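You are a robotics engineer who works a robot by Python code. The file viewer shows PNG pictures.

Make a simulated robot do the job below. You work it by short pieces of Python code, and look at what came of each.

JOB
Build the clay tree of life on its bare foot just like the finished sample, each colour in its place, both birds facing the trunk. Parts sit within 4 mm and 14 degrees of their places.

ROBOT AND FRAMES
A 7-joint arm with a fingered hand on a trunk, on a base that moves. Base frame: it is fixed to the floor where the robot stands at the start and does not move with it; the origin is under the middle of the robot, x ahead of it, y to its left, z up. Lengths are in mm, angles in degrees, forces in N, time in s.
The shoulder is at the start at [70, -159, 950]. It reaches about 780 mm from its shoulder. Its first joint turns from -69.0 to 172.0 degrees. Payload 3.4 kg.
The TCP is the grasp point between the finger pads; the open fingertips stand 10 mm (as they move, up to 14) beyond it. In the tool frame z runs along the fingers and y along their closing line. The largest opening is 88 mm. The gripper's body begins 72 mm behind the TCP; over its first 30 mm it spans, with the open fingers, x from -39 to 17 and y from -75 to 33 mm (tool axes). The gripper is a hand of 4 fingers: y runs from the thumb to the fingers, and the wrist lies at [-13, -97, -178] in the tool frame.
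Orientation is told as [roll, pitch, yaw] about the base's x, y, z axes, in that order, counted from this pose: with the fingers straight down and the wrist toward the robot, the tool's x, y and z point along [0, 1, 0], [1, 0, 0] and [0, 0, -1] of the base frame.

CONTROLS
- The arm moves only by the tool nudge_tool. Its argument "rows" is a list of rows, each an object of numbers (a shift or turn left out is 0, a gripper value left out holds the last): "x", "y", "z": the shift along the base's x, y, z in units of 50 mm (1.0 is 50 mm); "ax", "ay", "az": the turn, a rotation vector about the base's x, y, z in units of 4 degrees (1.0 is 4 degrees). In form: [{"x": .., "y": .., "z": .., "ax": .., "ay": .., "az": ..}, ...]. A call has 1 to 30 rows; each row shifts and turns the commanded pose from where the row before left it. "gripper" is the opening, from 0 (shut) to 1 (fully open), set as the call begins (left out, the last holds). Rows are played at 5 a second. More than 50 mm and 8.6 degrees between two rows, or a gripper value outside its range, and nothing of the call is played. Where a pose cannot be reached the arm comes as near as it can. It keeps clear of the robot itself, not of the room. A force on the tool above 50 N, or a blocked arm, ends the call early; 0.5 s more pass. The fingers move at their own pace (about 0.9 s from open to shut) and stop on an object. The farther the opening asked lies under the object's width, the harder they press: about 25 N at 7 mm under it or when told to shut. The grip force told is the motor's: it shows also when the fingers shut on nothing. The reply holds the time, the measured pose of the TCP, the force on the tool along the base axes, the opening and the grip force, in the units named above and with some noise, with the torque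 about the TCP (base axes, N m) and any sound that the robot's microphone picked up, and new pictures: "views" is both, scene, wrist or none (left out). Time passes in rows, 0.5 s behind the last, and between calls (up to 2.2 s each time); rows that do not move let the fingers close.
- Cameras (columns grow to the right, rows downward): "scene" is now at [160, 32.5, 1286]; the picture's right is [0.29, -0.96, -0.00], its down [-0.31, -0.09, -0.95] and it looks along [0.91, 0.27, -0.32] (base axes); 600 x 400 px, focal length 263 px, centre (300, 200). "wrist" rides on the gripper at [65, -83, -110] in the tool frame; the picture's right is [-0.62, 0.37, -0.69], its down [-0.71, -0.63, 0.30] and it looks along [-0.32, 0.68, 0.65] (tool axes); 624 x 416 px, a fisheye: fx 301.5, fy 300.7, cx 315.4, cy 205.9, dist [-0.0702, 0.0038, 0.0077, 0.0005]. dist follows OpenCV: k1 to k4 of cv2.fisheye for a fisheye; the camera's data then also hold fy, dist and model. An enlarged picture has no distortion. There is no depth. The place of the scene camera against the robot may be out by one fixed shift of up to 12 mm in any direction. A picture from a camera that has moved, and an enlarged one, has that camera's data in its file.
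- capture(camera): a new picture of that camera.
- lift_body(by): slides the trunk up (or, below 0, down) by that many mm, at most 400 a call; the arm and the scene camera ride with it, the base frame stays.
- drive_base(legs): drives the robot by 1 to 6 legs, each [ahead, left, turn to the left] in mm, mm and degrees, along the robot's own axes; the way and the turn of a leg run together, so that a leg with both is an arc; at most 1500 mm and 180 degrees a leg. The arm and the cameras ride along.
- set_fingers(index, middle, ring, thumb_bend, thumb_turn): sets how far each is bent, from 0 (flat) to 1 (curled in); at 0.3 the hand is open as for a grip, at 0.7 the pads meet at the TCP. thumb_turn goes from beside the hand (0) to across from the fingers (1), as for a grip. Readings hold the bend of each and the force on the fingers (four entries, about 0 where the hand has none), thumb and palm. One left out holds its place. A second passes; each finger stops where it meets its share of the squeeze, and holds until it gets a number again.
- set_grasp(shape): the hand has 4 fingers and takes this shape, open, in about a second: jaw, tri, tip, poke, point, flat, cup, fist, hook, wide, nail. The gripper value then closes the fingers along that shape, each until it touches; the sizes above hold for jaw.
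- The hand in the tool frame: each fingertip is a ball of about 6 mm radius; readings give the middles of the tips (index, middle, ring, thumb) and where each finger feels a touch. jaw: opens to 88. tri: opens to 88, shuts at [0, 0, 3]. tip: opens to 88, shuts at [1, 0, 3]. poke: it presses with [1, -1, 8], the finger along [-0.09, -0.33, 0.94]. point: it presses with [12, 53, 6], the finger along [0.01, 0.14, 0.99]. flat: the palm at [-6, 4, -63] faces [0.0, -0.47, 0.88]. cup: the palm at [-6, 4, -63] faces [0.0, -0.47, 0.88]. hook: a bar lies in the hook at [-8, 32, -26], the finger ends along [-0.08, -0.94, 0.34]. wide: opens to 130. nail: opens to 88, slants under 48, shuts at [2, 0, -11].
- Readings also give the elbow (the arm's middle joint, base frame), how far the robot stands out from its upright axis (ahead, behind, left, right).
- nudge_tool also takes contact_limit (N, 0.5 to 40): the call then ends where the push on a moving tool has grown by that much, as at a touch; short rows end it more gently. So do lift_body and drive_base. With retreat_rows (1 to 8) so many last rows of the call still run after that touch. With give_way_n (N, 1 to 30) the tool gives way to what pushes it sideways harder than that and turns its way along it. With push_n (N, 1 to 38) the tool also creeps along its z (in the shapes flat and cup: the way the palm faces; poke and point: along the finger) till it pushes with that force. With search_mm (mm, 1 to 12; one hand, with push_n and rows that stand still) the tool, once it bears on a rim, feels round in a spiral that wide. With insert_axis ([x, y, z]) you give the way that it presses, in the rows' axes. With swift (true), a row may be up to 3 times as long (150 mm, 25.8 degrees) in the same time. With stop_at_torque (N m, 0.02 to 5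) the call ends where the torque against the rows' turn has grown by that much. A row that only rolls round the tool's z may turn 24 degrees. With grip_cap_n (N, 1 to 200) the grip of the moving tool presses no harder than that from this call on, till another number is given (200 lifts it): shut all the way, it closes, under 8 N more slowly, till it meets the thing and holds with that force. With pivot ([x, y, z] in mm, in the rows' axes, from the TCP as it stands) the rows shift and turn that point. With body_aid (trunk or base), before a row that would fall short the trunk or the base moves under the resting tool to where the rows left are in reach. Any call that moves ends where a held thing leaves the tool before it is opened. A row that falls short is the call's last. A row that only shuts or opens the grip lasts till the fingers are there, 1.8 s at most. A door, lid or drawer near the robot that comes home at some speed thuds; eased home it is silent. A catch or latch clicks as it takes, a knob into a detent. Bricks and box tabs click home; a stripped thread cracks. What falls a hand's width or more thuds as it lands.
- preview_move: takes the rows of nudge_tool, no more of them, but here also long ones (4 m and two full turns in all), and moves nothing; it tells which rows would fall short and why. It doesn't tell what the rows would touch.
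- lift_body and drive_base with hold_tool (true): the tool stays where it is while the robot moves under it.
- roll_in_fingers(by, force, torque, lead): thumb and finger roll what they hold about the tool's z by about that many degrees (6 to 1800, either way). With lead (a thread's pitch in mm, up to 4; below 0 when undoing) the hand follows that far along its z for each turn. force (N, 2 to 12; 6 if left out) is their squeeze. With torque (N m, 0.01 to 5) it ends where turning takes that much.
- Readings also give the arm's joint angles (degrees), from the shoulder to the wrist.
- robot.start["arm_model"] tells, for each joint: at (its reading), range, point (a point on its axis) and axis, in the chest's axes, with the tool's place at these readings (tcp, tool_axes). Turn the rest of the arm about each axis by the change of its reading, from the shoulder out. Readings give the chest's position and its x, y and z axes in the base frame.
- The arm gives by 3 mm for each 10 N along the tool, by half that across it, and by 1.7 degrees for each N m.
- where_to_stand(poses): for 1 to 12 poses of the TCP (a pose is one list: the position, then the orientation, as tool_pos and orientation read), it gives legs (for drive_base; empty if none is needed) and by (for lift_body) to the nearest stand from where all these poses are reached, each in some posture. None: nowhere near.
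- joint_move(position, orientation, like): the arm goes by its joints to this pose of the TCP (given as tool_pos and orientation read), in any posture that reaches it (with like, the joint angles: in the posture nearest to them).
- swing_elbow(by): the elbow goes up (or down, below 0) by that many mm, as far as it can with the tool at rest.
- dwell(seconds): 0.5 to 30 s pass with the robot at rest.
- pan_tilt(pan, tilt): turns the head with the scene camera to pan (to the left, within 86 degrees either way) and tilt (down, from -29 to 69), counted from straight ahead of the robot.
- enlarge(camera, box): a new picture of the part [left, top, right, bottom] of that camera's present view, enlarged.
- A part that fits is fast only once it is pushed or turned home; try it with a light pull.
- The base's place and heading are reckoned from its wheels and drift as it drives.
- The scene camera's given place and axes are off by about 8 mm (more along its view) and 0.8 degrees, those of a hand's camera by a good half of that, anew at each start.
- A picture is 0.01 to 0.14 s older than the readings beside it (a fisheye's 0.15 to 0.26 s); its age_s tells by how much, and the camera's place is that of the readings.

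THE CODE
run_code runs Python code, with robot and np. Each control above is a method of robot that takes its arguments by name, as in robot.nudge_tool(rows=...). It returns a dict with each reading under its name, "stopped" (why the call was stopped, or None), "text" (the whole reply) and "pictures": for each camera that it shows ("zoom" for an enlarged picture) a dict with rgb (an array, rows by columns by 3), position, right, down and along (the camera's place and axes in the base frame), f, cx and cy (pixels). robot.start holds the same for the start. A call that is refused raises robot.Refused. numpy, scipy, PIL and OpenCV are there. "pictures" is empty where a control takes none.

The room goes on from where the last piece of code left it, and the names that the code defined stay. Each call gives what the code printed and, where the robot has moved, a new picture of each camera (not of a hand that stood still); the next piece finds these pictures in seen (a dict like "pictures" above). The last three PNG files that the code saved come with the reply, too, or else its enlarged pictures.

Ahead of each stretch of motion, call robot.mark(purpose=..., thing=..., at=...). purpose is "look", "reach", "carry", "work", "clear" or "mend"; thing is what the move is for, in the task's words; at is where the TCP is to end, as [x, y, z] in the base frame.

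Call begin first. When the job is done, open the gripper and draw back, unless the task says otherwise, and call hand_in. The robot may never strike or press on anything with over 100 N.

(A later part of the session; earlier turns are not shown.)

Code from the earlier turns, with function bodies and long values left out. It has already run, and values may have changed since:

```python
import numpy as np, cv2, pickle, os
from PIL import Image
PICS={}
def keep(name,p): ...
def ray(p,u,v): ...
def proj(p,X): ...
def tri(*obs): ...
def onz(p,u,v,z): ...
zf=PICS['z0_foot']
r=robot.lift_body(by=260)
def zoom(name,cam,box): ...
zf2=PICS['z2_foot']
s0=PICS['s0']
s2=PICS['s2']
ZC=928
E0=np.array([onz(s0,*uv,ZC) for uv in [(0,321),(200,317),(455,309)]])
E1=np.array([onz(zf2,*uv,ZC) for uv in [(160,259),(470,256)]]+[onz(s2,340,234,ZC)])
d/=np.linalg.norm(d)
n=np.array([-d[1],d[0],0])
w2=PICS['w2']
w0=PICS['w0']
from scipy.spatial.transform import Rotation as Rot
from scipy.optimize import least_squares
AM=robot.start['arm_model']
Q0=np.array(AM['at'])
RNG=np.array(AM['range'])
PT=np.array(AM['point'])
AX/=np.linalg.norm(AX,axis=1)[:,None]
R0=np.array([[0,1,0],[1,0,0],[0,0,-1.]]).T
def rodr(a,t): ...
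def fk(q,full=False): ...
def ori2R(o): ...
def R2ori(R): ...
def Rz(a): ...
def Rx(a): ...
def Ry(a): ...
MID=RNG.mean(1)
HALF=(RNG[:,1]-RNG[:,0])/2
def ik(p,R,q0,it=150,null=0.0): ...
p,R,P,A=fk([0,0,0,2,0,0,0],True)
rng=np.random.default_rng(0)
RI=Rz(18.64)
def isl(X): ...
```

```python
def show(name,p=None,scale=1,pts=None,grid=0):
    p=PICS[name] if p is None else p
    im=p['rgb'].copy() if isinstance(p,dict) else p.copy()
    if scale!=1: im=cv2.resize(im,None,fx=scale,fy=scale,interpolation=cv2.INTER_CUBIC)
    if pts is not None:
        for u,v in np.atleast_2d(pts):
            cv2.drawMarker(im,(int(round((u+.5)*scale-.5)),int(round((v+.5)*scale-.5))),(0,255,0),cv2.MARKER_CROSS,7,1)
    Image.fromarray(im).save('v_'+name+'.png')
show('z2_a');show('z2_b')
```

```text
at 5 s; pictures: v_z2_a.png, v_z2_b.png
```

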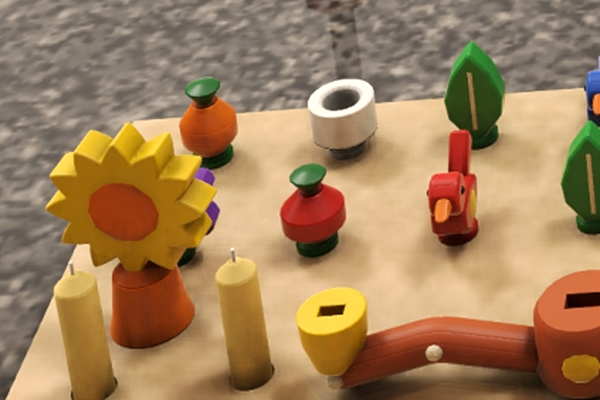

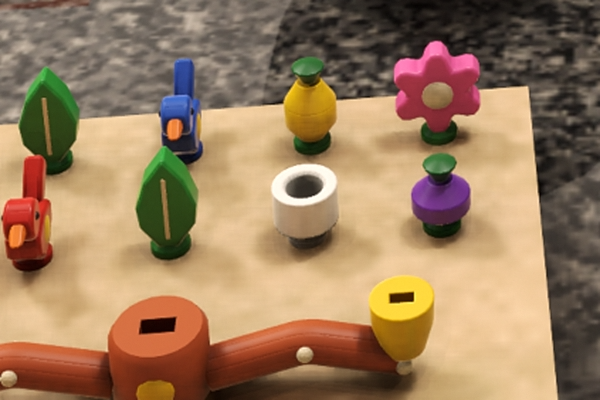

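```python
za2,zb_2,zc2,zd2=[PICS['z2_'+k] for k in 'abcd'];za0=PICS['z0_a'];zb0=PICS['z0_b']
T={}
for nme,a,b in [('orange top',(za0,268,114),(za2,202,87)),('holder1',(za0,411,132),(za2,341,98)),('leaf1 tip',(za0,547,78),(za2,473,42)),('red top',(za0,370,171),(za2,307,174)),
 ('redbird beak',(za0,510,200),(za2,442,212)),('candle1 wick',(za0,112,197),(za2,71,262)),('candle2 wick',(za0,283,190),(za2,233,249)),('sun c',(za0,171,168),(za2,124,209)),('ycupL',(za0,388,257),(za2,331,310)),
 ('leaf2 tip',(zb0,166,126),(zb_2,165,148)),('bluebird beak',(zb0,180,132),(zb_2,174,130)),('yellow top',(zb0,316,82),(zb_2,308,66)),('purple top',(zb0,453,152),(zb_2,440,163)),('holder2',(zb0,312,175),(zb_2,305,185)),('pinkfl c',(zb0,450,118),(zb_2,437,95)),('ycupR',(zb0,410,233),(zb_2,401,297)),('yhub',(zb0,153,256),(zb_2,158,325))]:
    X,e=tri(a,b);T[nme]=X;print(nme,X,isl(X),e)
for nme,X in [('ybead',[608.51,325.13,1001]),('bbead',[638.91,243.83,989]),('pinkhub',[564.66,434.84,977.5]),('tealhub',[657.07,406.7,979]),('rod',[1048,745,1209]),('slotL',[1054.91,833.3,959.28]),('slotR',[1110.48,679.73,960.78]),('boardBR',[958.54,350.08,949.24]),('boardFR',[629.79,204.39,946.52]),('boardFL',[484.13,520.39,950.7])]:
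    print(nme,isl(X))
zfar=PICS['z2_far']
print('far counter knob',isl(tri((zf,243,250),(zf2,222,96))[0]))
print('far counter edge',isl(tri((zf,130,165),(zfar,100,149))[0]), isl(onz(zfar,100,149,900)))
print('bowl rim',[isl(onz(zfar,*uv,1015)) for uv in [(290,283),(408,278),(350,253),(350,308)]])
print('bowl',isl(tri((s0,243,181),(s2,246,238))[0]),isl(tri((s0,291,179),(s2,293,237))[0]))
# right hand side of the room
for uv in [(330,400),(345,345),(340,370)]:
    print(uv,isl(onz(w2,*uv,0)))
p=PICS['zw2_b']
for uv in [(68,408),(78,345),(82,275),(97,215),(5,465)]:
    print('floor',uv,isl(onz(p,*uv,0)))
for uv in [(203,312),(220,515),(190,560)]:
    print('top',uv,isl(onz(p,*uv,900)))
```

```text
orange top [803.53 621.19 986.57] [959.92 331.79 986.57] [0.5, 0.5]
holder1 [825.34 571.75 976.24] [964.79 277.96 976.24] [0.3, 0.3]
leaf1 tip [852.46 524.3  994.93] [975.32 224.34 994.93] [0.1, 0.1]
red top [770.84 548.19 983.59] [905.62 273.06 983.59] [0.2, 0.2]
redbird beak [771.39 488.65 978.78] [887.11 216.47 978.78] [0.4, 0.4]
candle1 wick [ 680.13  577.3  1006.61] [ 828.97  329.63 1006.61] [0.1, 0.1]
candle2 wick [ 702.98  527.36 1005.93] [ 834.66  275.02 1005.93] [0.0, 0.0]
sun c [ 711.68  581.59 1004.27] [ 860.24  323.61 1004.27] [0.1, 0.1]
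ycupL [708.95 493.71 982.65] [829.56 241.22 982.65] [0.3, 0.3]
leaf2 tip [817.49 449.29 995.31] [918.21 164.44 995.31] [0.3, 0.3]
bluebird beak [848.01 463.08 979.82] [951.54 167.75 979.82] [0.8, 0.8]
yellow top [890.55 423.28 990.39] [979.13 116.44 990.39] [0.1, 0.1]
purple top [858.33 349.37 980.33] [924.98  56.7  980.33] [0.5, 0.5]
holder2 [840.21 400.99 971.78] [924.3  111.4  971.78] [0.3, 0.3]
pinkfl c [910.2  373.22 972.81] [981.74  62.73 972.81] [0.3, 0.3]
ycupR [778.66 331.14 982.47] [843.65  64.89 982.47] [0.6, 0.6]
yhub [744.26 412.63 978.12] [837.1  153.1  978.12] [0.2, 0.2]
ybead [ 680.51  113.58 1001.  ]
bbead [683.33  26.83 989.  ]
pinkhub [674.02 231.55 977.5 ]
tealhub [752.59 175.35 979.  ]
rod [1231.15  370.96 1209.  ]
slotL [1265.92  452.42  959.28]
slotR [1269.49  289.14  960.78]
boardBR [1020.15   25.35  949.24]
boardFR [662.08  -7.63 946.52]
boardFL [625.06 338.36 950.7 ]
far counter knob [2528.13  890.48  705.75]
far counter edge [2479.31 1075.57  910.23] [2524.75 1085.06  900.  ]
bowl rim [array([1203.49,  178.67, 1015.  ]), array([1215.31,  -27.75, 1015.  ]), array([1325.63,   82.86, 1015.  ]), array([1111.48,   67.48, 1015.  ])]
bowl [1211.82  177.67 1011.9 ] [1188.6   -23.85 1024.53]
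(330, 400) [  176.7  -1637.06     0.  ]
(345, 345) [  649.89 -1708.5     -0.  ]
(340, 370) [  436.2  -1693.82     0.  ]
floor (68, 408) [ -438.91 -1581.37     0.  ]
floor (78, 345) [ -182.62 -1612.25     0.  ]
floor (82, 275) [  170.13 -1581.52     0.  ]
floor (97, 215) [  560.65 -1682.48     0.  ]
floor (5, 465) [ -560.66 -1195.33     0.  ]
top (203, 312) [  184.47 -1422.79   900.  ]
top (220, 515) [ -323.94 -1408.96   900.  ]
top (190, 560) [ -343.7  -1190.51   900.  ]
at 5 s; pictures: none, as the robot has not moved
```

```python
p=PICS['zw2_a']
for zz in (110,150):
    print(zz,[onz(p,*uv,zz)[:2].round(0).tolist() for uv in [(262,206),(384,256),(68,380),(100,310),(200,212),(290,146),(325,135),(380,152),(425,178),(432,215),(360,325),(314,385)]])
print([onz(p,*uv,40)[:2].round(0).tolist() for uv in [(322,125),(434,185)]])
print('plinth',[isl(onz(p,*uv,0)) for uv in [(360,10),(450,32),(530,55),(620,48)]])
zoom('zw2_d','wrist',[40,300,170,416])
zoom('zw2_e','wrist',[90,200,290,333])
```

```text
110 [[40.0, 121.0], [43.0, -207.0], [-240.0, 133.0], [-160.0, 190.0], [-3.0, 207.0], [151.0, 184.0], [199.0, 144.0], [221.0, 0.0], [217.0, -157.0], [153.0, -249.0], [-79.0, -271.0], [-180.0, -266.0]]
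150 [[47.0, 123.0], [50.0, -196.0], [-225.0, 135.0], [-147.0, 190.0], [5.0, 206.0], [155.0, 185.0], [202.0, 145.0], [223.0, 6.0], [220.0, -148.0], [158.0, -237.0], [-68.0, -258.0], [-167.0, -254.0]]
[[209.0, 168.0], [208.0, -213.0]]
plinth [array([583.31, 188.65,   0.  ]), array([597.4 , -89.54,   0.  ]), array([ 600.16, -416.85,    0.  ]), array([ 762.15, -861.91,    0.  ])]
at 5 s; pictures: 036_zoom.png, 037_zoom.png
```

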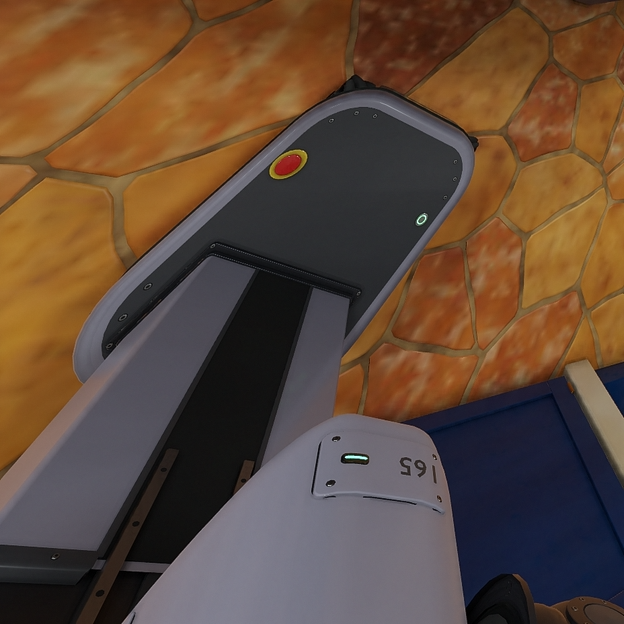

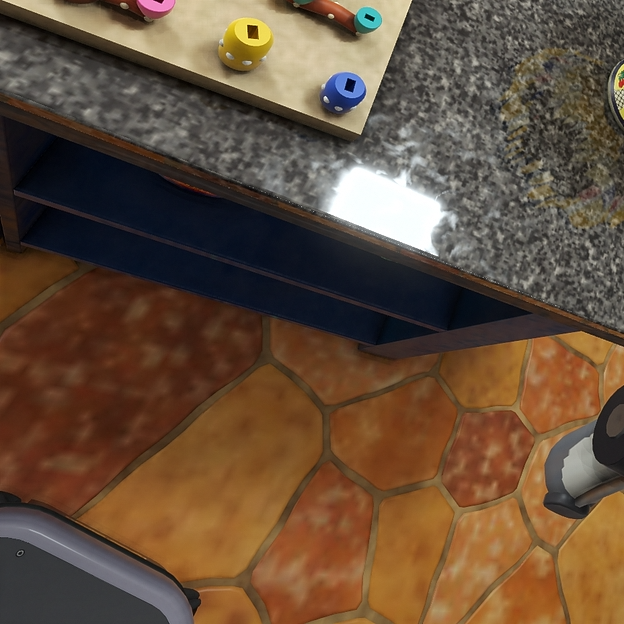

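```python
SH=np.array([69.9,-158.6,0.3])
def swivel(q):
    p,R,P,A=fk(q,True);W=P[5];E=P[3];u=(W-SH)/np.linalg.norm(W-SH)
    up=np.array([0,0,1.])-u[2]*u;up/=np.linalg.norm(up);rt=np.cross(u,up)
    e=E-SH;return np.degrees(np.arctan2(e@rt,e@up))
def ik_sw(p,R,sw,q0):
    def f(q):
        pp,RR=fk(q);return np.r_[(p-pp),Rot.from_matrix(R@RR.T).as_rotvec()*200,((swivel(q)-sw+180)%360-180)*1.0]
    s=least_squares(f,q0,method='lm',max_nfev=300)
    return s.x,np.abs(s.fun).max()
# analytic IK by swivel angle
_p,_R,_P,_A=fk([0,0,0,0,0,0,0],True)
Wt=_R.T@(_P[5]-_p);R_zero=_R.copy();P_zero=_P.copy();A_zero=_A.copy();print(Wt,_P,_A)
def ik_an(p,R,sw,flip=0):
    W=p+R@Wt;D=np.linalg.norm(W-SH)
    E0=P_zero[3]-SH;F0=P_zero[5]-P_zero[3]
    qs=np.linspace(0,150,151);a=A_zero[3]
    if not hasattr(ik_an,'tab'): ik_an.tab=np.array([np.linalg.norm(E0+rodr(a,np.radians(x))@F0) for x in qs])
    tab=ik_an.tab;i0=tab.argmax()
    if D>tab.max() or D<tab[-1]: return None
    q4=np.interp(-D,-tab[i0:],qs[i0:])
    R4=rodr(a,np.radians(q4));W0=E0+R4@F0;u0=W0/np.linalg.norm(W0);e0=E0-(E0@u0)*u0;e0/=np.linalg.norm(e0)
    u=(W-SH)/D;up=np.array([0,0,1.])-u[2]*u;up/=np.linalg.norm(up);rt=np.cross(u,up)
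    e=np.cos(np.radians(sw))*up+np.sin(np.radians(sw))*rt
    Rs=np.c_[u,e,np.cross(u,e)]@np.c_[u0,e0,np.cross(u0,e0)].T
    a1,a2,a3=Rot.from_matrix(Rs).as_euler('YXZ',degrees=True)
    Rw=(Rs@R4).T@R@R_zero.T
    b1,b2,b3=Rot.from_matrix(Rw).as_euler('ZYZ',degrees=True)
    wr=lambda x:(x+180)%360-180
    S=[[-a1,-a2,-a3],[wr(180-a1),180+a2,wr(180-a3)]]
    Wr=[[-b1,-b2,-b3],[wr(180-b1),b2,wr(180-b3)]]
    out=[]
    for i,s in enumerate(S):
        for j,w in enumerate(Wr):
            q=np.array(s+[q4]+w);m=np.minimum(q-RNG[:,0],RNG[:,1]-q).min();out.append((m,i,j,q))
    return out,SH+Rs@E0,W
p,R=fk([100,20,30,70,-30,-60,20]);print(swivel([100,20,30,70,-30,-60,20]),ik_an(p,R,swivel([100,20,30,70,-30,-60,20]))[0][0])
def to_chest(X,Rt,stand):  # island pose -> chest frame; stand=(N,L,heading,z)
    Rb=Rz(stand[2]);return Rb.T@(np.array(X,float)-np.array([stand[0],stand[1],stand[3]])),Rb.T@Rt
def TR(yaw,roll=0,pitch=0): return Rz(yaw)@Ry(pitch)@Rx(roll)@R0
def scan(X,Rt,stand,marg=8):
    p,R=to_chest(X,Rt,stand);s=''
    for sw in range(-60,166,15):
        o=ik_an(p,R,sw)
        if o is None: return 'unreach %.0f'%np.linalg.norm(p+R@Wt-SH)
        ok=[(i,j) for m,i,j,q in o[0] if m>marg]
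        s+= '.' if not ok else {(0,0):'a',(0,1):'b',(1,0):'c',(1,1):'d'}[ok[0]]
        if sw in(-15,75): s+='|'
    return s+' D=%.0f'%np.linalg.norm(p+R@Wt-SH)
POS=[('rodtop',[1231,371,1228],180,30),('teal seat',[1231,371,1018],180,30),('yhub pick',[837,153,965],186,30),('purplefl',[900,327,975],186,0),('purplefl-20',[900,327,975],186,-20),('sun',[860,324,1004],186,-20),('sun top',[1231,371,1275],180,-20),('sun top0',[1231,371,1275],180,0),
('pinkfl',[982,62,975],186,0),('ycupL',[1231,276,1140],180,0),('ycupR',[1231,466,1140],180,0),('pcupL',[1231,321,1215],180,0),('birdL',[1231,303,1050],180,0),('birdR',[1231,439,1050],180,0),('redbird',[912,219,968],276,0),('fruit289',[1267,289,975],180,0),('fruit289y',[1267,289,975],270,0),('fruit452',[1267,452,975],180,0),('candleL',[1231,234,1090],225,0),('candleR',[1231,508,1090],225,0),('relay',[980,-130,945],180,30)]
for psi,Ns,Ls in [(0,1555,180),(45,1527,170),(60,1504,150),(85,1470,130)]:
    h=180+psi;o=Rz(h)@SH;st=(Ns-o[0],Ls-o[1],h,1210)
    print('psi',psi,np.round(st))
    for nme,X,yaw,roll in POS: print('  %-12s'%nme,scan(X,TR(yaw,roll),st))
```

```text
[ -12.68  -96.79 -177.81] [[  69.9   -92.      0.3 ]
 [  69.9  -158.6     0.31]
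 [  69.96 -158.63  -83.62]
 [  41.41 -158.69 -279.39]
 [  69.99 -158.68 -372.93]
 [  69.99 -158.7  -571.64]
 [  70.02 -158.73 -626.62]] [[ 0. -1.  0.]
 [-1.  0. -0.]
 [ 0. -0. -1.]
 [ 0.  1. -0.]
 [ 0. -0. -1.]
 [-0. -1.  0.]
 [ 0. -0. -1.]]
35.48144882869556 (np.float64(42.98406863825471), 0, 0, array([100.01,  19.98,  29.99,  70.  , -29.98, -60.  ,  20.  ]))
psi 0 [1625.   21.  180. 1210.]
  rodtop       .aaa|......|.ca... D=404
  teal seat    aaaa|a.cccc|caaaa. D=372
  yhub pick    unreach 645
  purplefl     unreach 588
  purplefl-20  aaaa|aaaaaa|aaa... D=568
  sun          unreach 604
  sun top      ....|......|.c.... D=357
  sun top0     ....|......|..a... D=390
  pinkfl       ....|aaaaaa|aaaa.. D=491
  ycupL        ....|......|...... D=274
  ycupR        aaaa|......|ccaa.. D=390
  pcupL        ....|......|...... D=329
  birdL        ....|......|...... D=265
  birdR        aaaa|a..ccc|caaaa. D=355
  redbird      unreach 682
  fruit289     ....|......|...... D=234
  fruit289y    .bba|aaaa..|c..... D=369
  fruit452     aaaa|a.cccc|caaaaa D=348
  candleL      ...a|......|...... D=301
  candleR      aaaa|aa....|ca.... D=487
  relay        ....|..aaaa|aaaaa. D=535
psi 45 [1689.  107.  225. 1210.]
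  rodtop       .aa.|......|...... D=397
  teal seat    aaac|......|...aa. D=364
  yhub pick    unreach 619
  purplefl     aaaa|aaaaaa|a..... D=565
  purplefl-20  aaaa|aaaaaa|a..... D=543
  sun          unreach 578
  sun top      aaa.|......|...... D=344
  sun top0     aaa.|......|...... D=380
  pinkfl       aaaa|aaaaaa|a..... D=462
  ycupL        ....|......|...... D=256
  ycupR        aaa.|......|...... D=383
  pcupL        aaa.|......|..c... D=316
  birdL        ....|......|...... D=247
  birdR        aaa.|......|...aa. D=345
  redbird      unreach 657
  fruit289     ....|......|...... D=217
  fruit289y    bbbb|.ccc..|..a... D=352
  fruit452     aaac|......|...aaa D=342
  candleL      aaa.|......|...a.. D=282
  candleR      aacc|c.....|...c.. D=481
  relay        aaaa|abaaaa|aa.... D=507
psi 60 [1676.  131.  240. 1210.]
  rodtop       .a..|......|...... D=402
  teal seat    aac.|......|...aa. D=369
  yhub pick    unreach 600
  purplefl     aaaa|accccc|caaaaa D=550
  purplefl-20  aaaa|accccc|caaa.b D=525
  sun          aaaa|aaa..c|c....b D=560
  sun top      aaa.|......|...... D=341
  sun top0     .aa.|......|...... D=380
  pinkfl       aaaa|aaa..c|cc.... D=436
  ycupL        ....|......|...... D=249
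  ycupR        aa..|......|...... D=388
  pcupL        aaa.|......|...... D=313
  birdL        ....|......|...... D=243
  birdR        aa..|......|...aa. D=350
  redbird      unreach 639
  fruit289     ....|......|...... D=214
  fruit289y    bbbd|......|...... D=348
  fruit452     acc.|......|...aaa D=349
  candleL      aaa.|......|...a.. D=274
  candleR      .ccc|......|...... D=488
  relay        aaaa|abaaaa|a..... D=478
psi 85 [1634.  186.  265. 1210.]
  rodtop       ....|......|...... D=405
  teal seat    ccc.|......|....a. D=372
  yhub pick    aacc|cccccc|caaaaa D=571
  purplefl     accc|cccccc|...aaa D=527
  purplefl-20  aacc|cccccc|...a.b D=499
  sun          aacc|cccccc|ccca.b D=533
  sun top      ....|......|...... D=336
  sun top0     c...|......|...... D=379
  pinkfl       aaaa|dccccc|ccaab. D=400
  ycupL        ....|......|...... D=239
  ycupR        cc..|......|...... D=392
  pcupL        ....|......|...... D=308
  birdL        ....|......|...... D=235
  birdR        cc..|......|....a. D=352
  redbird      unreach 613
  fruit289     ....|......|...... D=210
  fruit289y    bdd.|......|..a... D=339
  fruit452     cc..|......|....a. D=356
  candleL      ....|......|...... D=262
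  candleR      .c..|......|...... D=493
  relay        aaaa|abdccc|caaabb D=441
at 5 s; pictures: none, as the robot has not moved
```

```python
LOG=[]
def pose(r):
    return np.array(r['tool_pos']),ori2R(r['orientation'])
def brief(r):
    ks=['time_s','tool_pos','orientation','wrist_force','torque','opening','grip_force','joint angles','elbow','robot x, y, heading']
    print(' | '.join('%s %s'%(k.split(',')[0],r.get(k)) for k in ks))
    ex={k:v for k,v in r.items() if k not in robot.start and k!='pictures'}
    if r.get('stopped') or ex: print('   STOP',r.get('stopped'),ex)
def leg_to(cur,tgt):
    th=np.radians((tgt[2]-cur[2]+180)%360-180)
    dl=(Rz(cur[2]).T@np.array([tgt[0]-cur[0],tgt[1]-cur[1],0]))[:2]
    V=np.eye(2) if abs(th)<1e-6 else np.array([[np.sin(th),-(1-np.cos(th))],[1-np.cos(th),np.sin(th)]])/th
    a=np.linalg.solve(V,dl);return [float(a[0]),float(a[1]),float(np.degrees(th))]
t=RI@np.array([298,90,0.])
leg=leg_to(r['robot x, y, heading'],[t[0],t[1],18.64]);print(t,leg)
robot.mark(purpose='reach',thing='parts on the board (stand at the counter)',at=[float(v) for v in (t+RI@np.array([392,134,1460.]))])
r=robot.drive_base(legs=[leg]);brief(r);LOG.append(r)
PICS['s3']=r['pictures']['scene']
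```

```text
[253.6  180.53   0.  ] [280.0999583943718, 137.57824464622118, 18.639999999999986]
time_s 8.8 | tool_pos [582.7, 427.8, 1459.5] | orientation [0.0, 0.2, 18.3] | wrist_force [-0.4, 0.0, 0.8] | torque [-0.01, 0.01, 0.0] | opening 87.6 | grip_force 0.0 | joint angles [162.4, -13.4, 62.5, 37.7, -41.9, -98.2, 45.9] | elbow [428.2, 163.2, 1461.3] | robot x [251.4, 180.3, 18.2]
at 9 s; pictures: scene, wrist
```

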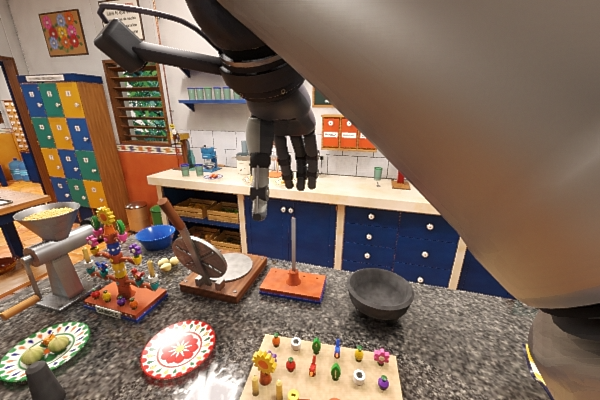

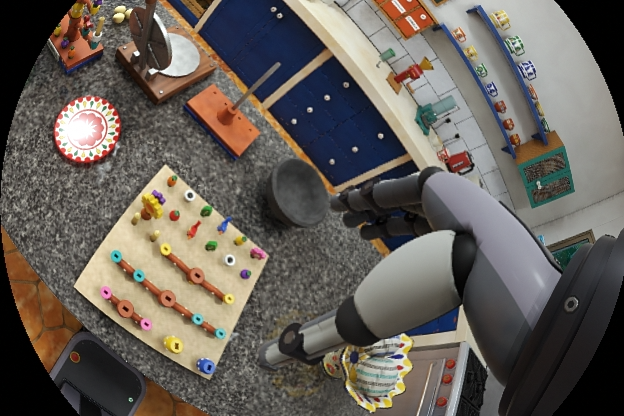

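```python
PICS['w3']=seen['wrist']
zoom('z3_s','scene',[20,200,215,330])
zoom('z3_s1','scene',[62,202,162,269])
zoom('z3_s2','scene',[68,255,178,328])
```

```text
at 9 s; pictures: 040_zoom.png, 041_zoom.png, 042_zoom.png
```

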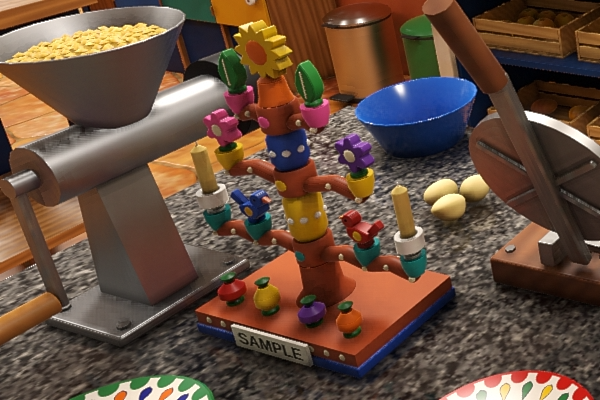

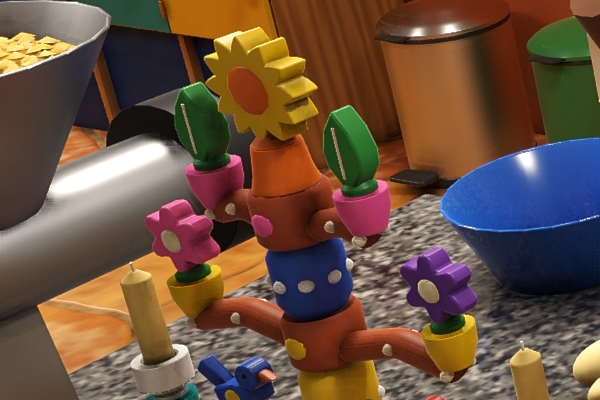

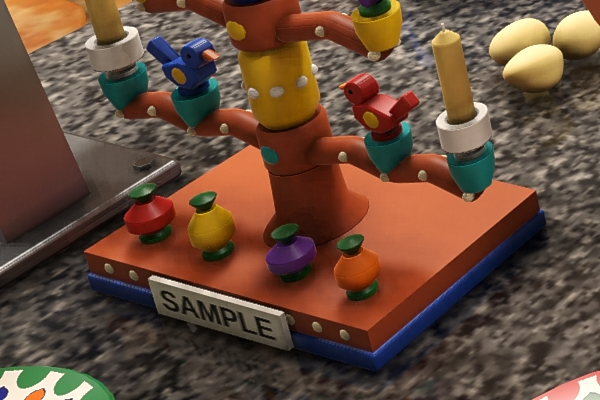

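```python
w3=PICS['w3']
print('bowl foot',isl(onz(s2,387,299,935)))
print(isl(tri((s0,395,232),(s2,387,299))[0]))
print('rim left',isl(tri((s0,346,172),(s2,343,244))[0]))
for zz in (1040,1080):
    print(zz,[isl(onz(w3,*uv,zz))[:2].round(0).tolist() for uv in [(342,352),(343,385),(365,411),(400,398),(412,345),(375,340)]])
    print(zz,[isl(onz(w2,*uv,zz))[:2].round(0).tolist() for uv in [(297,150),(305,125),(335,130),(362,160),(340,222),(305,190)]])
VIEWS=[]
def snap(name,boxes,cam='wrist',r=None):
    ps=[robot.enlarge(camera=cam,box=b) for b in boxes]
    v=dict(name=name,cam=cam,pics=[p['pictures']['zoom'] for p in ps],read={k:x for k,x in ps[0].items() if k not in('pictures','text')},stand=STAND)
    VIEWS.append(v)
    for i,p in enumerate(v['pics']):PICS['%s_%d'%(name,i)]=p
    return v
STAND=1
v=snap('n0',[[170,130,300,260],[200,230,330,360],[120,160,250,290],[160,20,300,160]])
print(v['read'].keys())
```

```text
bowl foot [ 890.54 -343.33  935.  ]
[ 911.36 -351.54  917.87]
rim left [ 983.53 -199.49 1098.1 ]
1040 [[871.0, -261.0], [790.0, -313.0], [750.0, -450.0], [848.0, -625.0], [1059.0, -602.0], [970.0, -378.0]]
1040 [[926.0, -233.0], [1038.0, -237.0], [1123.0, -358.0], [1094.0, -506.0], [796.0, -434.0], [821.0, -289.0]]
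1080 [[851.0, -219.0], [776.0, -268.0], [739.0, -395.0], [830.0, -556.0], [1025.0, -535.0], [943.0, -328.0]]
1080 [[883.0, -209.0], [987.0, -212.0], [1065.0, -324.0], [1039.0, -461.0], [763.0, -394.0], [785.0, -261.0]]
dict_keys(['stopped', '4.14 times; it has an f, cx and cy of its own'])
at 9 s; pictures: 044_zoom.png, 045_zoom.png, 046_zoom.png
```

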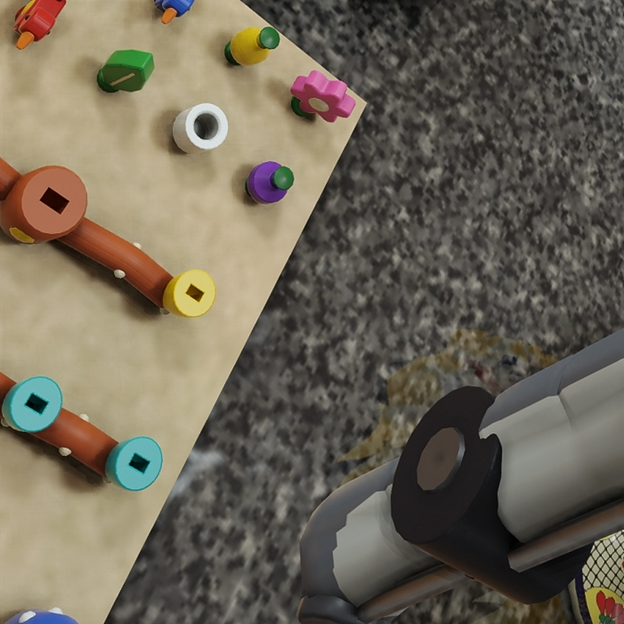

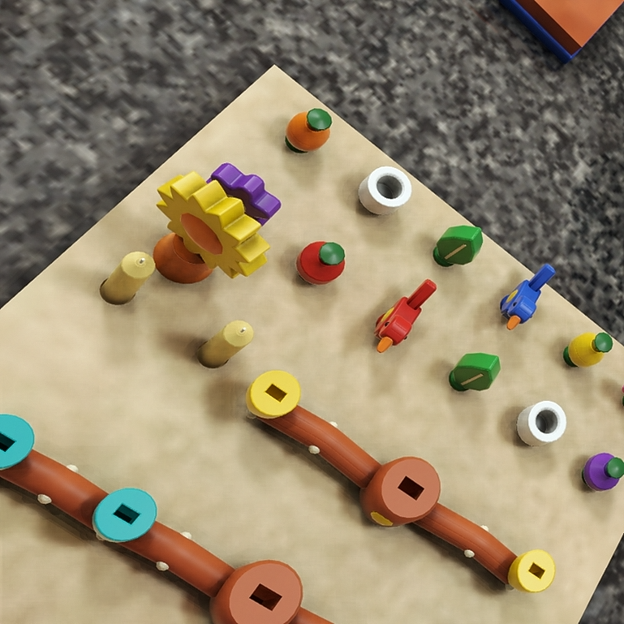

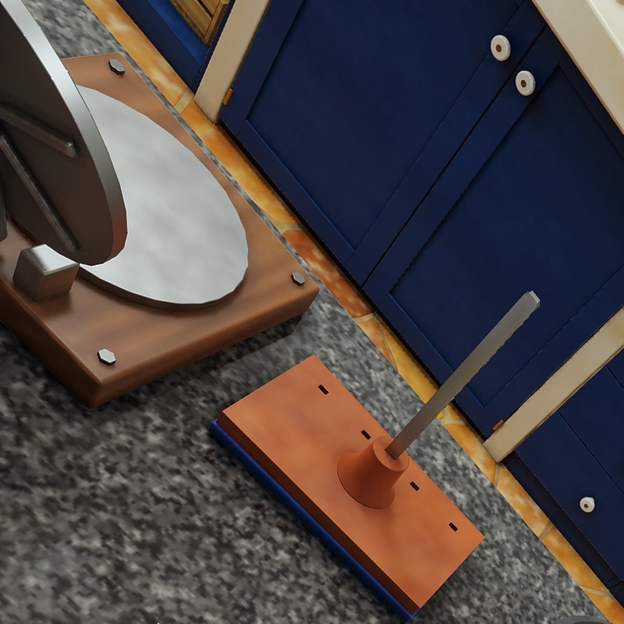

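```python
print('swivel columns: -60..-15 | 0..75 | 90..165')
POS=[('rodtop',[1231,371,1228],180,30),('rodtop150',[1231,371,1250],150,35),('teal seat',[1231,371,1018],180,30),('ybr seat',[1231,371,1100],180,30),('pink seat',[1231,371,1170],180,30),('ybr pick',[935,-92,945],180,30),('pink pick',[1005,-48,945],180,30),('bead pick',[875,-60,960],140,40),('bead pick0',[1060,-95,960],150,35),('sun pick',[1010,-155,997],180,20),('sun top',[1231,371,1290],180,20),
('pinkfl',[982,62,975],186,20),('ycupL',[1231,276,1140],180,20),('ycupL0',[1231,276,1140],180,0),('leaf2',[918,164,975],186,0),('leaf1',[970,224,975],186,0),('pcupL',[1231,321,1215],180,0),('pcupR',[1231,421,1215],180,0),('birdL',[1231,303,1050],180,0),('fruit343',[1267,343,975],180,0),('candleL',[1231,234,1050],225,30)]
for psi,Ns,Ls in [(0,1555,0),(0,1555,80),(-15,1600,50)]:
    h=180+psi;o=Rz(h)@SH;st=(Ns-o[0],Ls-o[1],h,1210)
    print('psi',psi,np.round(st))
    for nme,X,yaw,roll in POS: print('  %-12s'%nme,scan(X,TR(yaw,roll),st,marg=5))
print('near')
st=(298,90,0,1208)
for nme,X,yaw,roll in [('sun',[860,324,1020],6,0),('sun-15',[860,324,1020],6,-15),('sun put',[1010,-155,1000],0,-15),('pink',[674,231,965],6,0),('pink put',[1005,-48,945],0,0),('yb',[837,153,965],6,0),('yb put',[935,-92,945],0,0),('teal',[753,175,965],6,30),
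  ('ybead',[680,114,985],0,0),('ybead',[680,114,985],60,0),('ybead',[680,114,985],90,0),('ybead',[680,114,985],30,40),('bbead',[683,27,972],0,0),('bbead',[683,27,972],60,0),('bbead',[683,27,972],90,0),('bbead',[683,27,972],30,40),('bead put',[875,-60,960],0,0),('bead put',[875,-60,960],-30,0),('bead put0',[1060,-95,960],-45,40),('c1',[829,330,990],-15,40),('h1',[965,278,1020],-20,40),('h2',[924,111,1020],0,30)]:
    print('  %-12s'%nme,yaw,roll,scan(X,TR(yaw,roll),st,marg=5))
print(swivel(r['joint angles']))
```

```text
swivel columns: -60..-15 | 0..75 | 90..165
psi 0 [1625. -159.  180. 1210.]
  rodtop       .aaa|aa....|..aa.. D=548
  rodtop150    aaaa|..cc..|..ca.. D=492
  teal seat    aaaa|aaa..c|ac..aa D=525
  ybr seat     aaaa|aa....|ca.... D=524
  pink seat    aaaa|aa....|...... D=534
  ybr pick     ..aa|aaaaaa|aaaa.. D=536
  pink pick    ..aa|aaaaaa|aaa... D=471
  bead pick    ..aa|aaaaaa|aaaa.. D=541
  bead pick0   ....|bbbaaa|aaa... D=375
  sun pick     ....|aaaaaa|aaaa.. D=458
  sun top      .aaa|aa....|.caa.. D=554
  pinkfl       aaaa|aaaaaa|aaa... D=511
  ycupL        aaaa|a.cccc|ccaaa. D=426
  ycupL0       aaaa|.....c|ccaaa. D=383
  leaf2        unreach 576
  leaf1        aaaa|aaaaaa|aaa... D=552
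  pcupL        aaaa|......|..a... D=443
  pcupR        aaaa|acc...|..a... D=523
  birdL        aaaa|a.cccc|caaaaa D=389
  fruit343     aaaa|accccc|caaaaa D=408
  candleL      .aaa|aaaaaa|a..... D=496
psi 0 [1625.  -79.  180. 1210.]
  rodtop       .aaa|a.c...|..a... D=481
  rodtop150    aaaa|....c.|cccaa. D=426
  teal seat    aaaa|aacccc|caaaaa D=454
  ybr seat     aaaa|accccc|ccaaa. D=454
  pink seat    .aaa|a.cc.c|ccaa.. D=465
  ybr pick     ...a|aaaaaa|aaaa.. D=541
  pink pick    ...a|aaaaaa|aaaa.. D=469
  bead pick    ...a|aaaaaa|aaab.. D=551
  bead pick0   ....|babaaa|aabb.. D=393
  sun pick     ....|aaaaaa|aaaa.. D=479
  sun top      .aaa|......|..ca.. D=493
  pinkfl       ..aa|aaaaaa|aaa... D=494
  ycupL        aaaa|.....c|ccaaa. D=364
  ycupL0       ..aa|......|cca... D=327
  leaf2        aaaa|aaaaaa|aaaa.. D=555
  leaf1        aaaa|aaaaaa|aaa... D=521
  pcupL        aaa.|......|..a... D=386
  pcupR        aaaa|......|..c... D=458
  birdL        aaaa|a..ccc|caaaa. D=328
  fruit343     aaaa|accccc|caaaaa D=340
  candleL      .aaa|aaaa..|a..... D=439
psi -15 [1626. -121.  165. 1210.]
  rodtop       aaaa|aaaaaa|aaa... D=528
  rodtop150    aaaa|a.....|.aa... D=470
  teal seat    aaaa|aaaaaa|a..... D=503
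  ybr seat     aaaa|aaaaaa|aa.... D=503
  pink seat    aaaa|aaaaaa|aaa... D=513
  ybr pick     unreach 582
  pink pick    ....|aaaaaa|aaaa.. D=512
  bead pick    unreach 589
  bead pick0   ....|.abaaa|aaabb. D=426
  sun pick     ....|..aaaa|aaaaa. D=513
  sun top      aaaa|aaaaaa|aaaa.. D=537
  pinkfl       ..aa|aaaaaa|aaaa.. D=543
  ycupL        aaaa|aa....|aa.... D=415
  ycupL0       ..aa|a.....|aa.... D=378
  leaf2        unreach 606
  leaf1        aaaa|aaaaaa|aaaa.. D=573
  pcupL        .aaa|......|aaa... D=433
  pcupR        aaaa|aaaaaa|aaa... D=505
  birdL        .aaa|aaaaaa|a..... D=381
  fruit343     aaaa|aaaa..|c..... D=391
  candleL      .aaa|aaaaaa|aa.... D=492
near
  sun          6 0 ....|......|a..... D=543
  sun-15       6 -15 ....|......|...... D=572
  sun put      0 -15 aaaa|aaaaaa|aaaa.. D=549
  pink         6 0 ....|..aaaa|aaa... D=354
  pink put     0 0 .aaa|aaaaaa|aaaa.. D=547
  yb           6 0 ....|.aaaaa|aaabb. D=429
  yb put       0 0 ..aa|aaaaaa|aaa... D=479
  teal         6 30 ....|abbaaa|aaaaa. D=342
  ybead        0 0 ....|.aaaaa|aa.... D=278
  ybead        60 0 ....|abbaaa|aaaa.. D=293
  ybead        90 0 ....|aaaaaa|aaaa.. D=339
  ybead        30 40 ...a|aaaaaa|aaa... D=307
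  bbead        0 0 ....|......|...... D=241
  bbead        60 0 ...a|aabaaa|aa.... D=284
  bbead        90 0 ...a|aaaaaa|aaa... D=333
  bbead        30 40 ..aa|aaaaaa|a..... D=318
  bead put     0 0 ...a|baaaaa|aaa... D=416
  bead put     -30 0 ...a|aaaaaa|aaab.. D=425
  bead put0    -45 40 aaaa|aaaaaa|aaaa.. D=551
  c1           -15 40 ....|..baaa|aabbbb D=462
  h1           -20 40 ....|..aaaa|aaabb. D=537
  h2           0 30 ...a|aaaaaa|aaaa.. D=468
14.936471925033715
at 9 s; pictures: none, as the robot has not moved
```

```python
def camR(p): 
    M=np.c_[p['right'],p['down'],p['along']];U,_,Vt=np.linalg.svd(M);return U@Vt
for rr,pp in [(robot.start,PICS['w0']),(r,PICS['w3'])]:
    p_,R_=pose(rr);print(R_.T@(pp['position']-p_),(R_.T@camR(pp)).round(4).tolist())
v['read']=r
# world (island) frame <- odometry frame: X_w = WR @ X_o + Wt0
WR=RI.T.copy();WT=np.zeros(3)
def o2w(p,R=None): return (WR@p+WT) if R is None else (WR@p+WT,WR@R)
def w2o(p,R=None): return WR.T@(np.array(p,float)-WT) if R is None else (WR.T@(np.array(p,float)-WT),WR.T@R)
LAST=r
def cur(): return o2w(*pose(LAST))
def ypr(R):
    a=Rot.from_matrix(R@R0.T).as_euler('xyz',degrees=True);return np.array([a[2],a[0],a[1]])
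def done(res,quiet=False):
    global LAST
    LAST=res;LOG.append({k:x for k,x in res.items() if k!='pictures'})
    if not quiet:
        p,R=cur();ex={k:x for k,x in res.items() if k not in robot.start and k!='pictures'}
        print('t%.1f'%res['time_s'],'W',p.round(1),'yaw/roll/pitch',ypr(R).round(1),'F',(WR@np.array(res['wrist_force'])).round(1),'op',res['opening'],'gf',res['grip_force'],'q',[int(x) for x in res['joint angles']],'sw %.0f'%swivel(res['joint angles']),'cz',res['chest position'][2],('STOP %s'%res['stopped'] if res['stopped'] else ''),ex if ex else '')
    return res
def mark(purpose,thing,at): robot.mark(purpose=purpose,thing=thing,at=[round(float(x),1) for x in w2o(at)])
def mkrows(wps,step=38,rstep=7.5,ease=True,start=None,blend=25):
    """wps: list of (p,R) in the world frame; a smooth path with rounded corners"""
    p0,R0_=cur() if start is None else start
    P=[np.array(p0,float)];Rs=[R0_]
    for p,R in wps: P.append(np.array(p,float));Rs.append(Rs[-1] if R is None else R)
    pts=[];rots=[]
    for i in range(len(P)-1):
        rv=Rot.from_matrix(Rs[i+1]@Rs[i].T).as_rotvec()
        n=max(2,int(max(np.linalg.norm(P[i+1]-P[i]),np.degrees(np.linalg.norm(rv))*step/rstep)))
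        for s in np.arange(n)/n: pts.append(P[i]+s*(P[i+1]-P[i]));rots.append(Rot.from_rotvec(rv*s).as_matrix()@Rs[i])
    pts.append(P[-1]);rots.append(Rs[-1]);pts=np.array(pts);N=len(pts)
    if len(P)>2 and blend:
        sm=pts.copy()
        for i in range(N):
            k=min(blend,i,N-1-i);sm[i]=pts[i-k:i+k+1].mean(0)
        pts=sm
    tot=(N-1)/step
    n=max(1,int(np.ceil(tot)));w=np.ones(n)
    if ease and tot>0.35:
        n=max(2,int(np.ceil(tot+0.9)));w=np.ones(n);w[0]=0.55;w[-1]=0.45
        if n>4: w[-1]=0.3;w[-2]=0.75
        while tot/w.sum()>1.05: w=np.insert(w,1,1.0)
    s=np.r_[0,np.cumsum(w)/w.sum()]*(N-1)
    def at(x):
        i=min(int(x),N-2);f=x-i
        return pts[i]+f*(pts[i+1]-pts[i]),Rot.from_rotvec(Rot.from_matrix(rots[i+1]@rots[i].T).as_rotvec()*f).as_matrix()@rots[i]
    S=[at(x) for x in s];rows=[]
    for (a,Ra),(b,Rb) in zip(S[:-1],S[1:]):
        d=WR.T@(b-a)/50;rv=WR.T@np.degrees(Rot.from_matrix(Rb@Ra.T).as_rotvec())/4
        rows.append(dict(x=float(d[0]),y=float(d[1]),z=float(d[2]),ax=float(rv[0]),ay=float(rv[1]),az=float(rv[2])))
    return rows
def pv(rows):
    a=robot.preview_move(rows=rows);return a['text']
def go(wps,step=38,rstep=7.5,check=True,blend=25,ease=True,hold=0,**kw):
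    rows=mkrows(wps,step,rstep,ease=ease,blend=blend)+[{}]*hold
    assert len(rows)<=30,len(rows)
    if check:
        t=pv(rows)
        if 'short' in t and 'no row' not in t.lower(): print('PREVIEW',t);raise RuntimeError('preview')
    return done(robot.nudge_tool(rows=rows,**kw))
print(cur()[0],ypr(cur()[1]))
print(pv(mkrows([([683,27,1100],TR(80))])))
```

```text
[  63.7  -84.5 -110.5] [[-0.6209, -0.7143, -0.323], [0.3677, -0.6293, 0.6847], [-0.6923, 0.3063, 0.6534]]
[  67.63  -83.87 -111.11] [[-0.6197, -0.7146, -0.3245], [0.3663, -0.6291, 0.6857], [-0.6941, 0.3061, 0.6516]]
[ 688.87  219.12 1459.5 ] [-0.34  0.    0.2 ]
every row is in reach
fingertips at the last pose, as now bent (base frame): [[625.0, 292.0, 1100.0], [639.0, 295.0, 1099.0], [653.0, 297.0, 1102.0], [645.0, 195.0, 1100.0]]
at 9 s; pictures: scene, wrist
```

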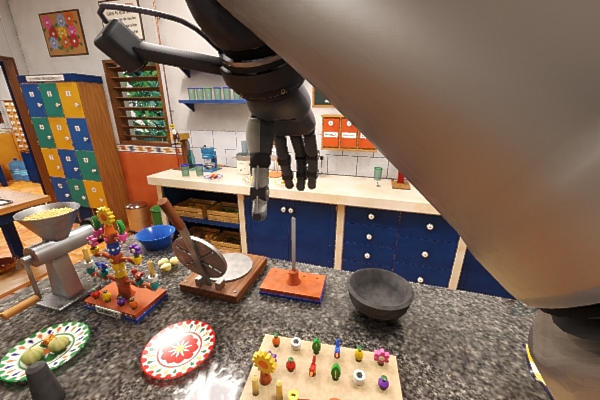

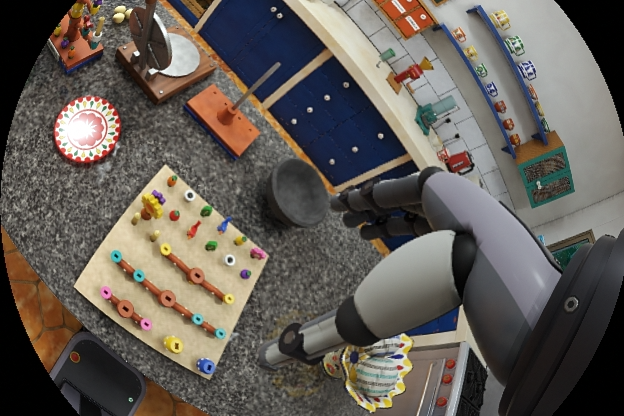

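```python
np.set_printoptions(precision=2,suppress=True)
for nme,pp in [('w0',PICS['w0']),('zw0',PICS['zw0']),('w2',PICS['w2']),('zw2',PICS['zw2_a']),('w3',PICS['w3']),('n0',PICS['n0_0']),('seen',seen['wrist'])]:
    print(nme,pp['position'],np.array(pp['along']).round(4).tolist(),pp['age_s'])
c=robot.capture(camera='wrist');print(c['text']);print(c['pictures']['wrist']['position'])
print(r['text'])
print(PICS['s3']['position'],seen['scene']['position'])
```

```text
w0 [ 307.   199.2 1310.4] [0.6847, -0.323, -0.6534] 0.19
zw0 [ 307.   199.2 1310.4] [0.6846, -0.323, -0.6534] 0.191
w2 [ 307.7  199.5 1571.3] [0.6819, -0.3234, -0.6561] 0.209
zw2 [ 307.7  199.5 1571.3] [0.6819, -0.3234, -0.6561] 0.209
w3 [ 482.2  465.8 1570.9] [0.7508, -0.0936, -0.6539] 0.214
n0 [ 482.2  465.8 1570.9] [0.7508, -0.0936, -0.6539] 0.214
seen [ 482.2  465.8 1570.9] [0.7508, -0.0936, -0.6539] 0.214
taken
[ 482.2  465.8 1570.9]
time_s: 8.8
tool_pos: [582.7, 427.8, 1459.5]
orientation: [0.0, 0.2, 18.3]
wrist_force: [-0.4, 0.0, 0.8]
torque: [-0.01, 0.01, 0.0]
opening: 87.6
grip_force: 0.0
shape: jaw
bend: [0.3, 0.3, 0.3, 0.3, 0.97]
finger forces: [0.0, 0.1, 0.0, 0.0, 0.1, 0.0]
fingertips: [[4.8, 49.3, 1.7], [-8.8, 50.1, 1.7], [-22.6, 50.4, 0.3], [0.2, -49.6, 0.8]]
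joint angles: [162.4, -13.4, 62.5, 37.7, -41.9, -98.2, 45.9]
elbow: [428.2, 163.2, 1461.3]
trunk travel left (down, up): [-833.0, 7.0]
robot x, y, heading: [251.4, 180.3, 18.2]
stands out: [458.0, 259.0, 264.0, 234.0]
chest position: [253.4, 177.0, 1209.9]
chest axes: [[0.9494, 0.314, -0.001], [-0.314, 0.9494, -0.0002], [0.0009, 0.0005, 1.0]]
head pan, tilt: [16.6, 18.9]
[ 394.5  258.6 1546.9] [ 394.5  258.6 1546.9]
at 9 s; pictures: none, as the robot has not moved
```

```python
def base_w():
    b=LAST['robot x, y, heading'];p=o2w(np.array([b[0],b[1],0.]));return np.array([p[0],p[1],b[2]+np.degrees(np.arctan2(WR[1,0],WR[0,0]))])
def drive_to(tgts,**kw):
    c=base_w();legs=[]
    for t in tgts: legs.append(leg_to(c,t));c=t
    res=done(robot.drive_base(legs=legs,**kw));print('base',base_w().round(1),res['stands out']);return res
mark('reach','sun and candles on the board (stand)',[610,345,1460])
drive_to([[276,100,18]])
STAND=2
r=done(robot.set_grasp(shape='tri'));print(r['fingertips'],r['bend'],r['opening'])
```

```text
t10.6 W [ 608.5  344.1 1459.8] yaw/roll/pitch [17.4 -0.1  0. ] F [-0.3  0.2 -0.4] op 87.6 gf 0.0 q [162, -13, 62, 37, -41, -98, 45] sw 15 cz 1209.8  
base [274.1  96.2  17.1] [456.0, 252.0, 265.0, 265.0]
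t11.5 W [ 608.8  343.7 1459.8] yaw/roll/pitch [17.4 -0.1  0. ] F [-0.4 -0.3  0.2] op 86.4 gf 0.1 q [162, -13, 62, 37, -41, -98, 45] sw 15 cz 1209.8  
[[6.8, 49.7, 1.9], [-7.7, 50.1, 3.2], [-21.2, -5.7, -42.2], [0.2, -49.6, 0.8]] [0.31, 0.3, 0.92, 0.3, 0.97] 86.4
at 12 s; pictures: scene, wrist
```

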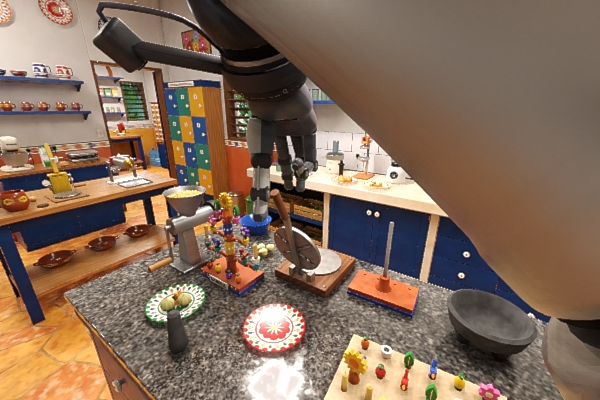

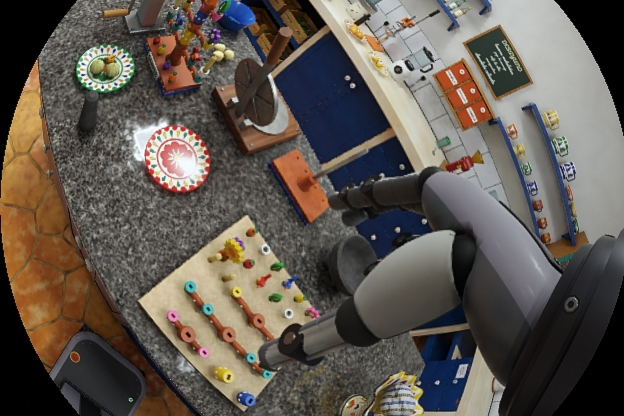

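```python
def wp(p):
    q=dict(p);q['position']=o2w(np.array(p['position']))
    for k in('right','down','along'):q[k]=WR@np.array(p[k])
    return q
def boxat(cam,X,size,base=None):
    p=wp(base if base is not None else robot.capture(camera=cam)['pictures'][cam]);u,v_=proj(p,X);H,W=p['rgb'].shape[:2]
    sx=size if cam=='wrist' else size*1.5;sy=size
    l=float(np.clip(u-sx/2,0,W-sx));t=float(np.clip(v_-sy/2,0,H-sy));return [int(l),int(t),int(l+sx),int(t+sy)]
def snap(name,targets,cam='wrist'):
    base=robot.capture(camera=cam)['pictures'][cam]
    boxes=[t if len(t)==4 else boxat(cam,t[0],t[1],base) for t in targets]
    pics=[robot.enlarge(camera=cam,box=b)['pictures']['zoom'] for b in boxes]
    v=dict(name=name,cam=cam,base=base,pics=pics,read={k:x for k,x in LAST.items() if k not in('pictures','text')},stand=STAND,WR=WR.copy(),WT=WT.copy())
    VIEWS.append(v);PICS[name]=base
    for i,p in enumerate(pics):PICS['%s_%d'%(name,i)]=p
    return v
VIEWS[0].update(base=PICS['w3'],WR=WR.copy(),WT=WT.copy())
snap('n1',[([900,250,950],130),([720,130,950],130),([1100,420,928],130),([720,450,928],130)])
snap('s4',[([950,200,950],100),([1200,370,1050],110)],cam='scene')
mark('reach','blue bead',[683,27,972])
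go([([690,130,1270],TR(45))],views='none')
snap('n2',[([880,250,950],150),([720,130,950],150),([1060,200,928],150),([800,-80,928],150)])
```

```text
t15.2 W [ 691.9  129.6 1270.9] yaw/roll/pitch [44.7  0.4  0.2] F [-0.6 -0.1  1.1] op 86.4 gf 0.0 q [142, 57, 78, 116, -69, -76, 34] sw 82 cz 1209.5  {"joints allow a turn about the tool's z of": [160.0, -120.0]}
at 15 s; pictures: scene, wrist, 065_zoom.png, 066_zoom.png, 067_zoom.png
```

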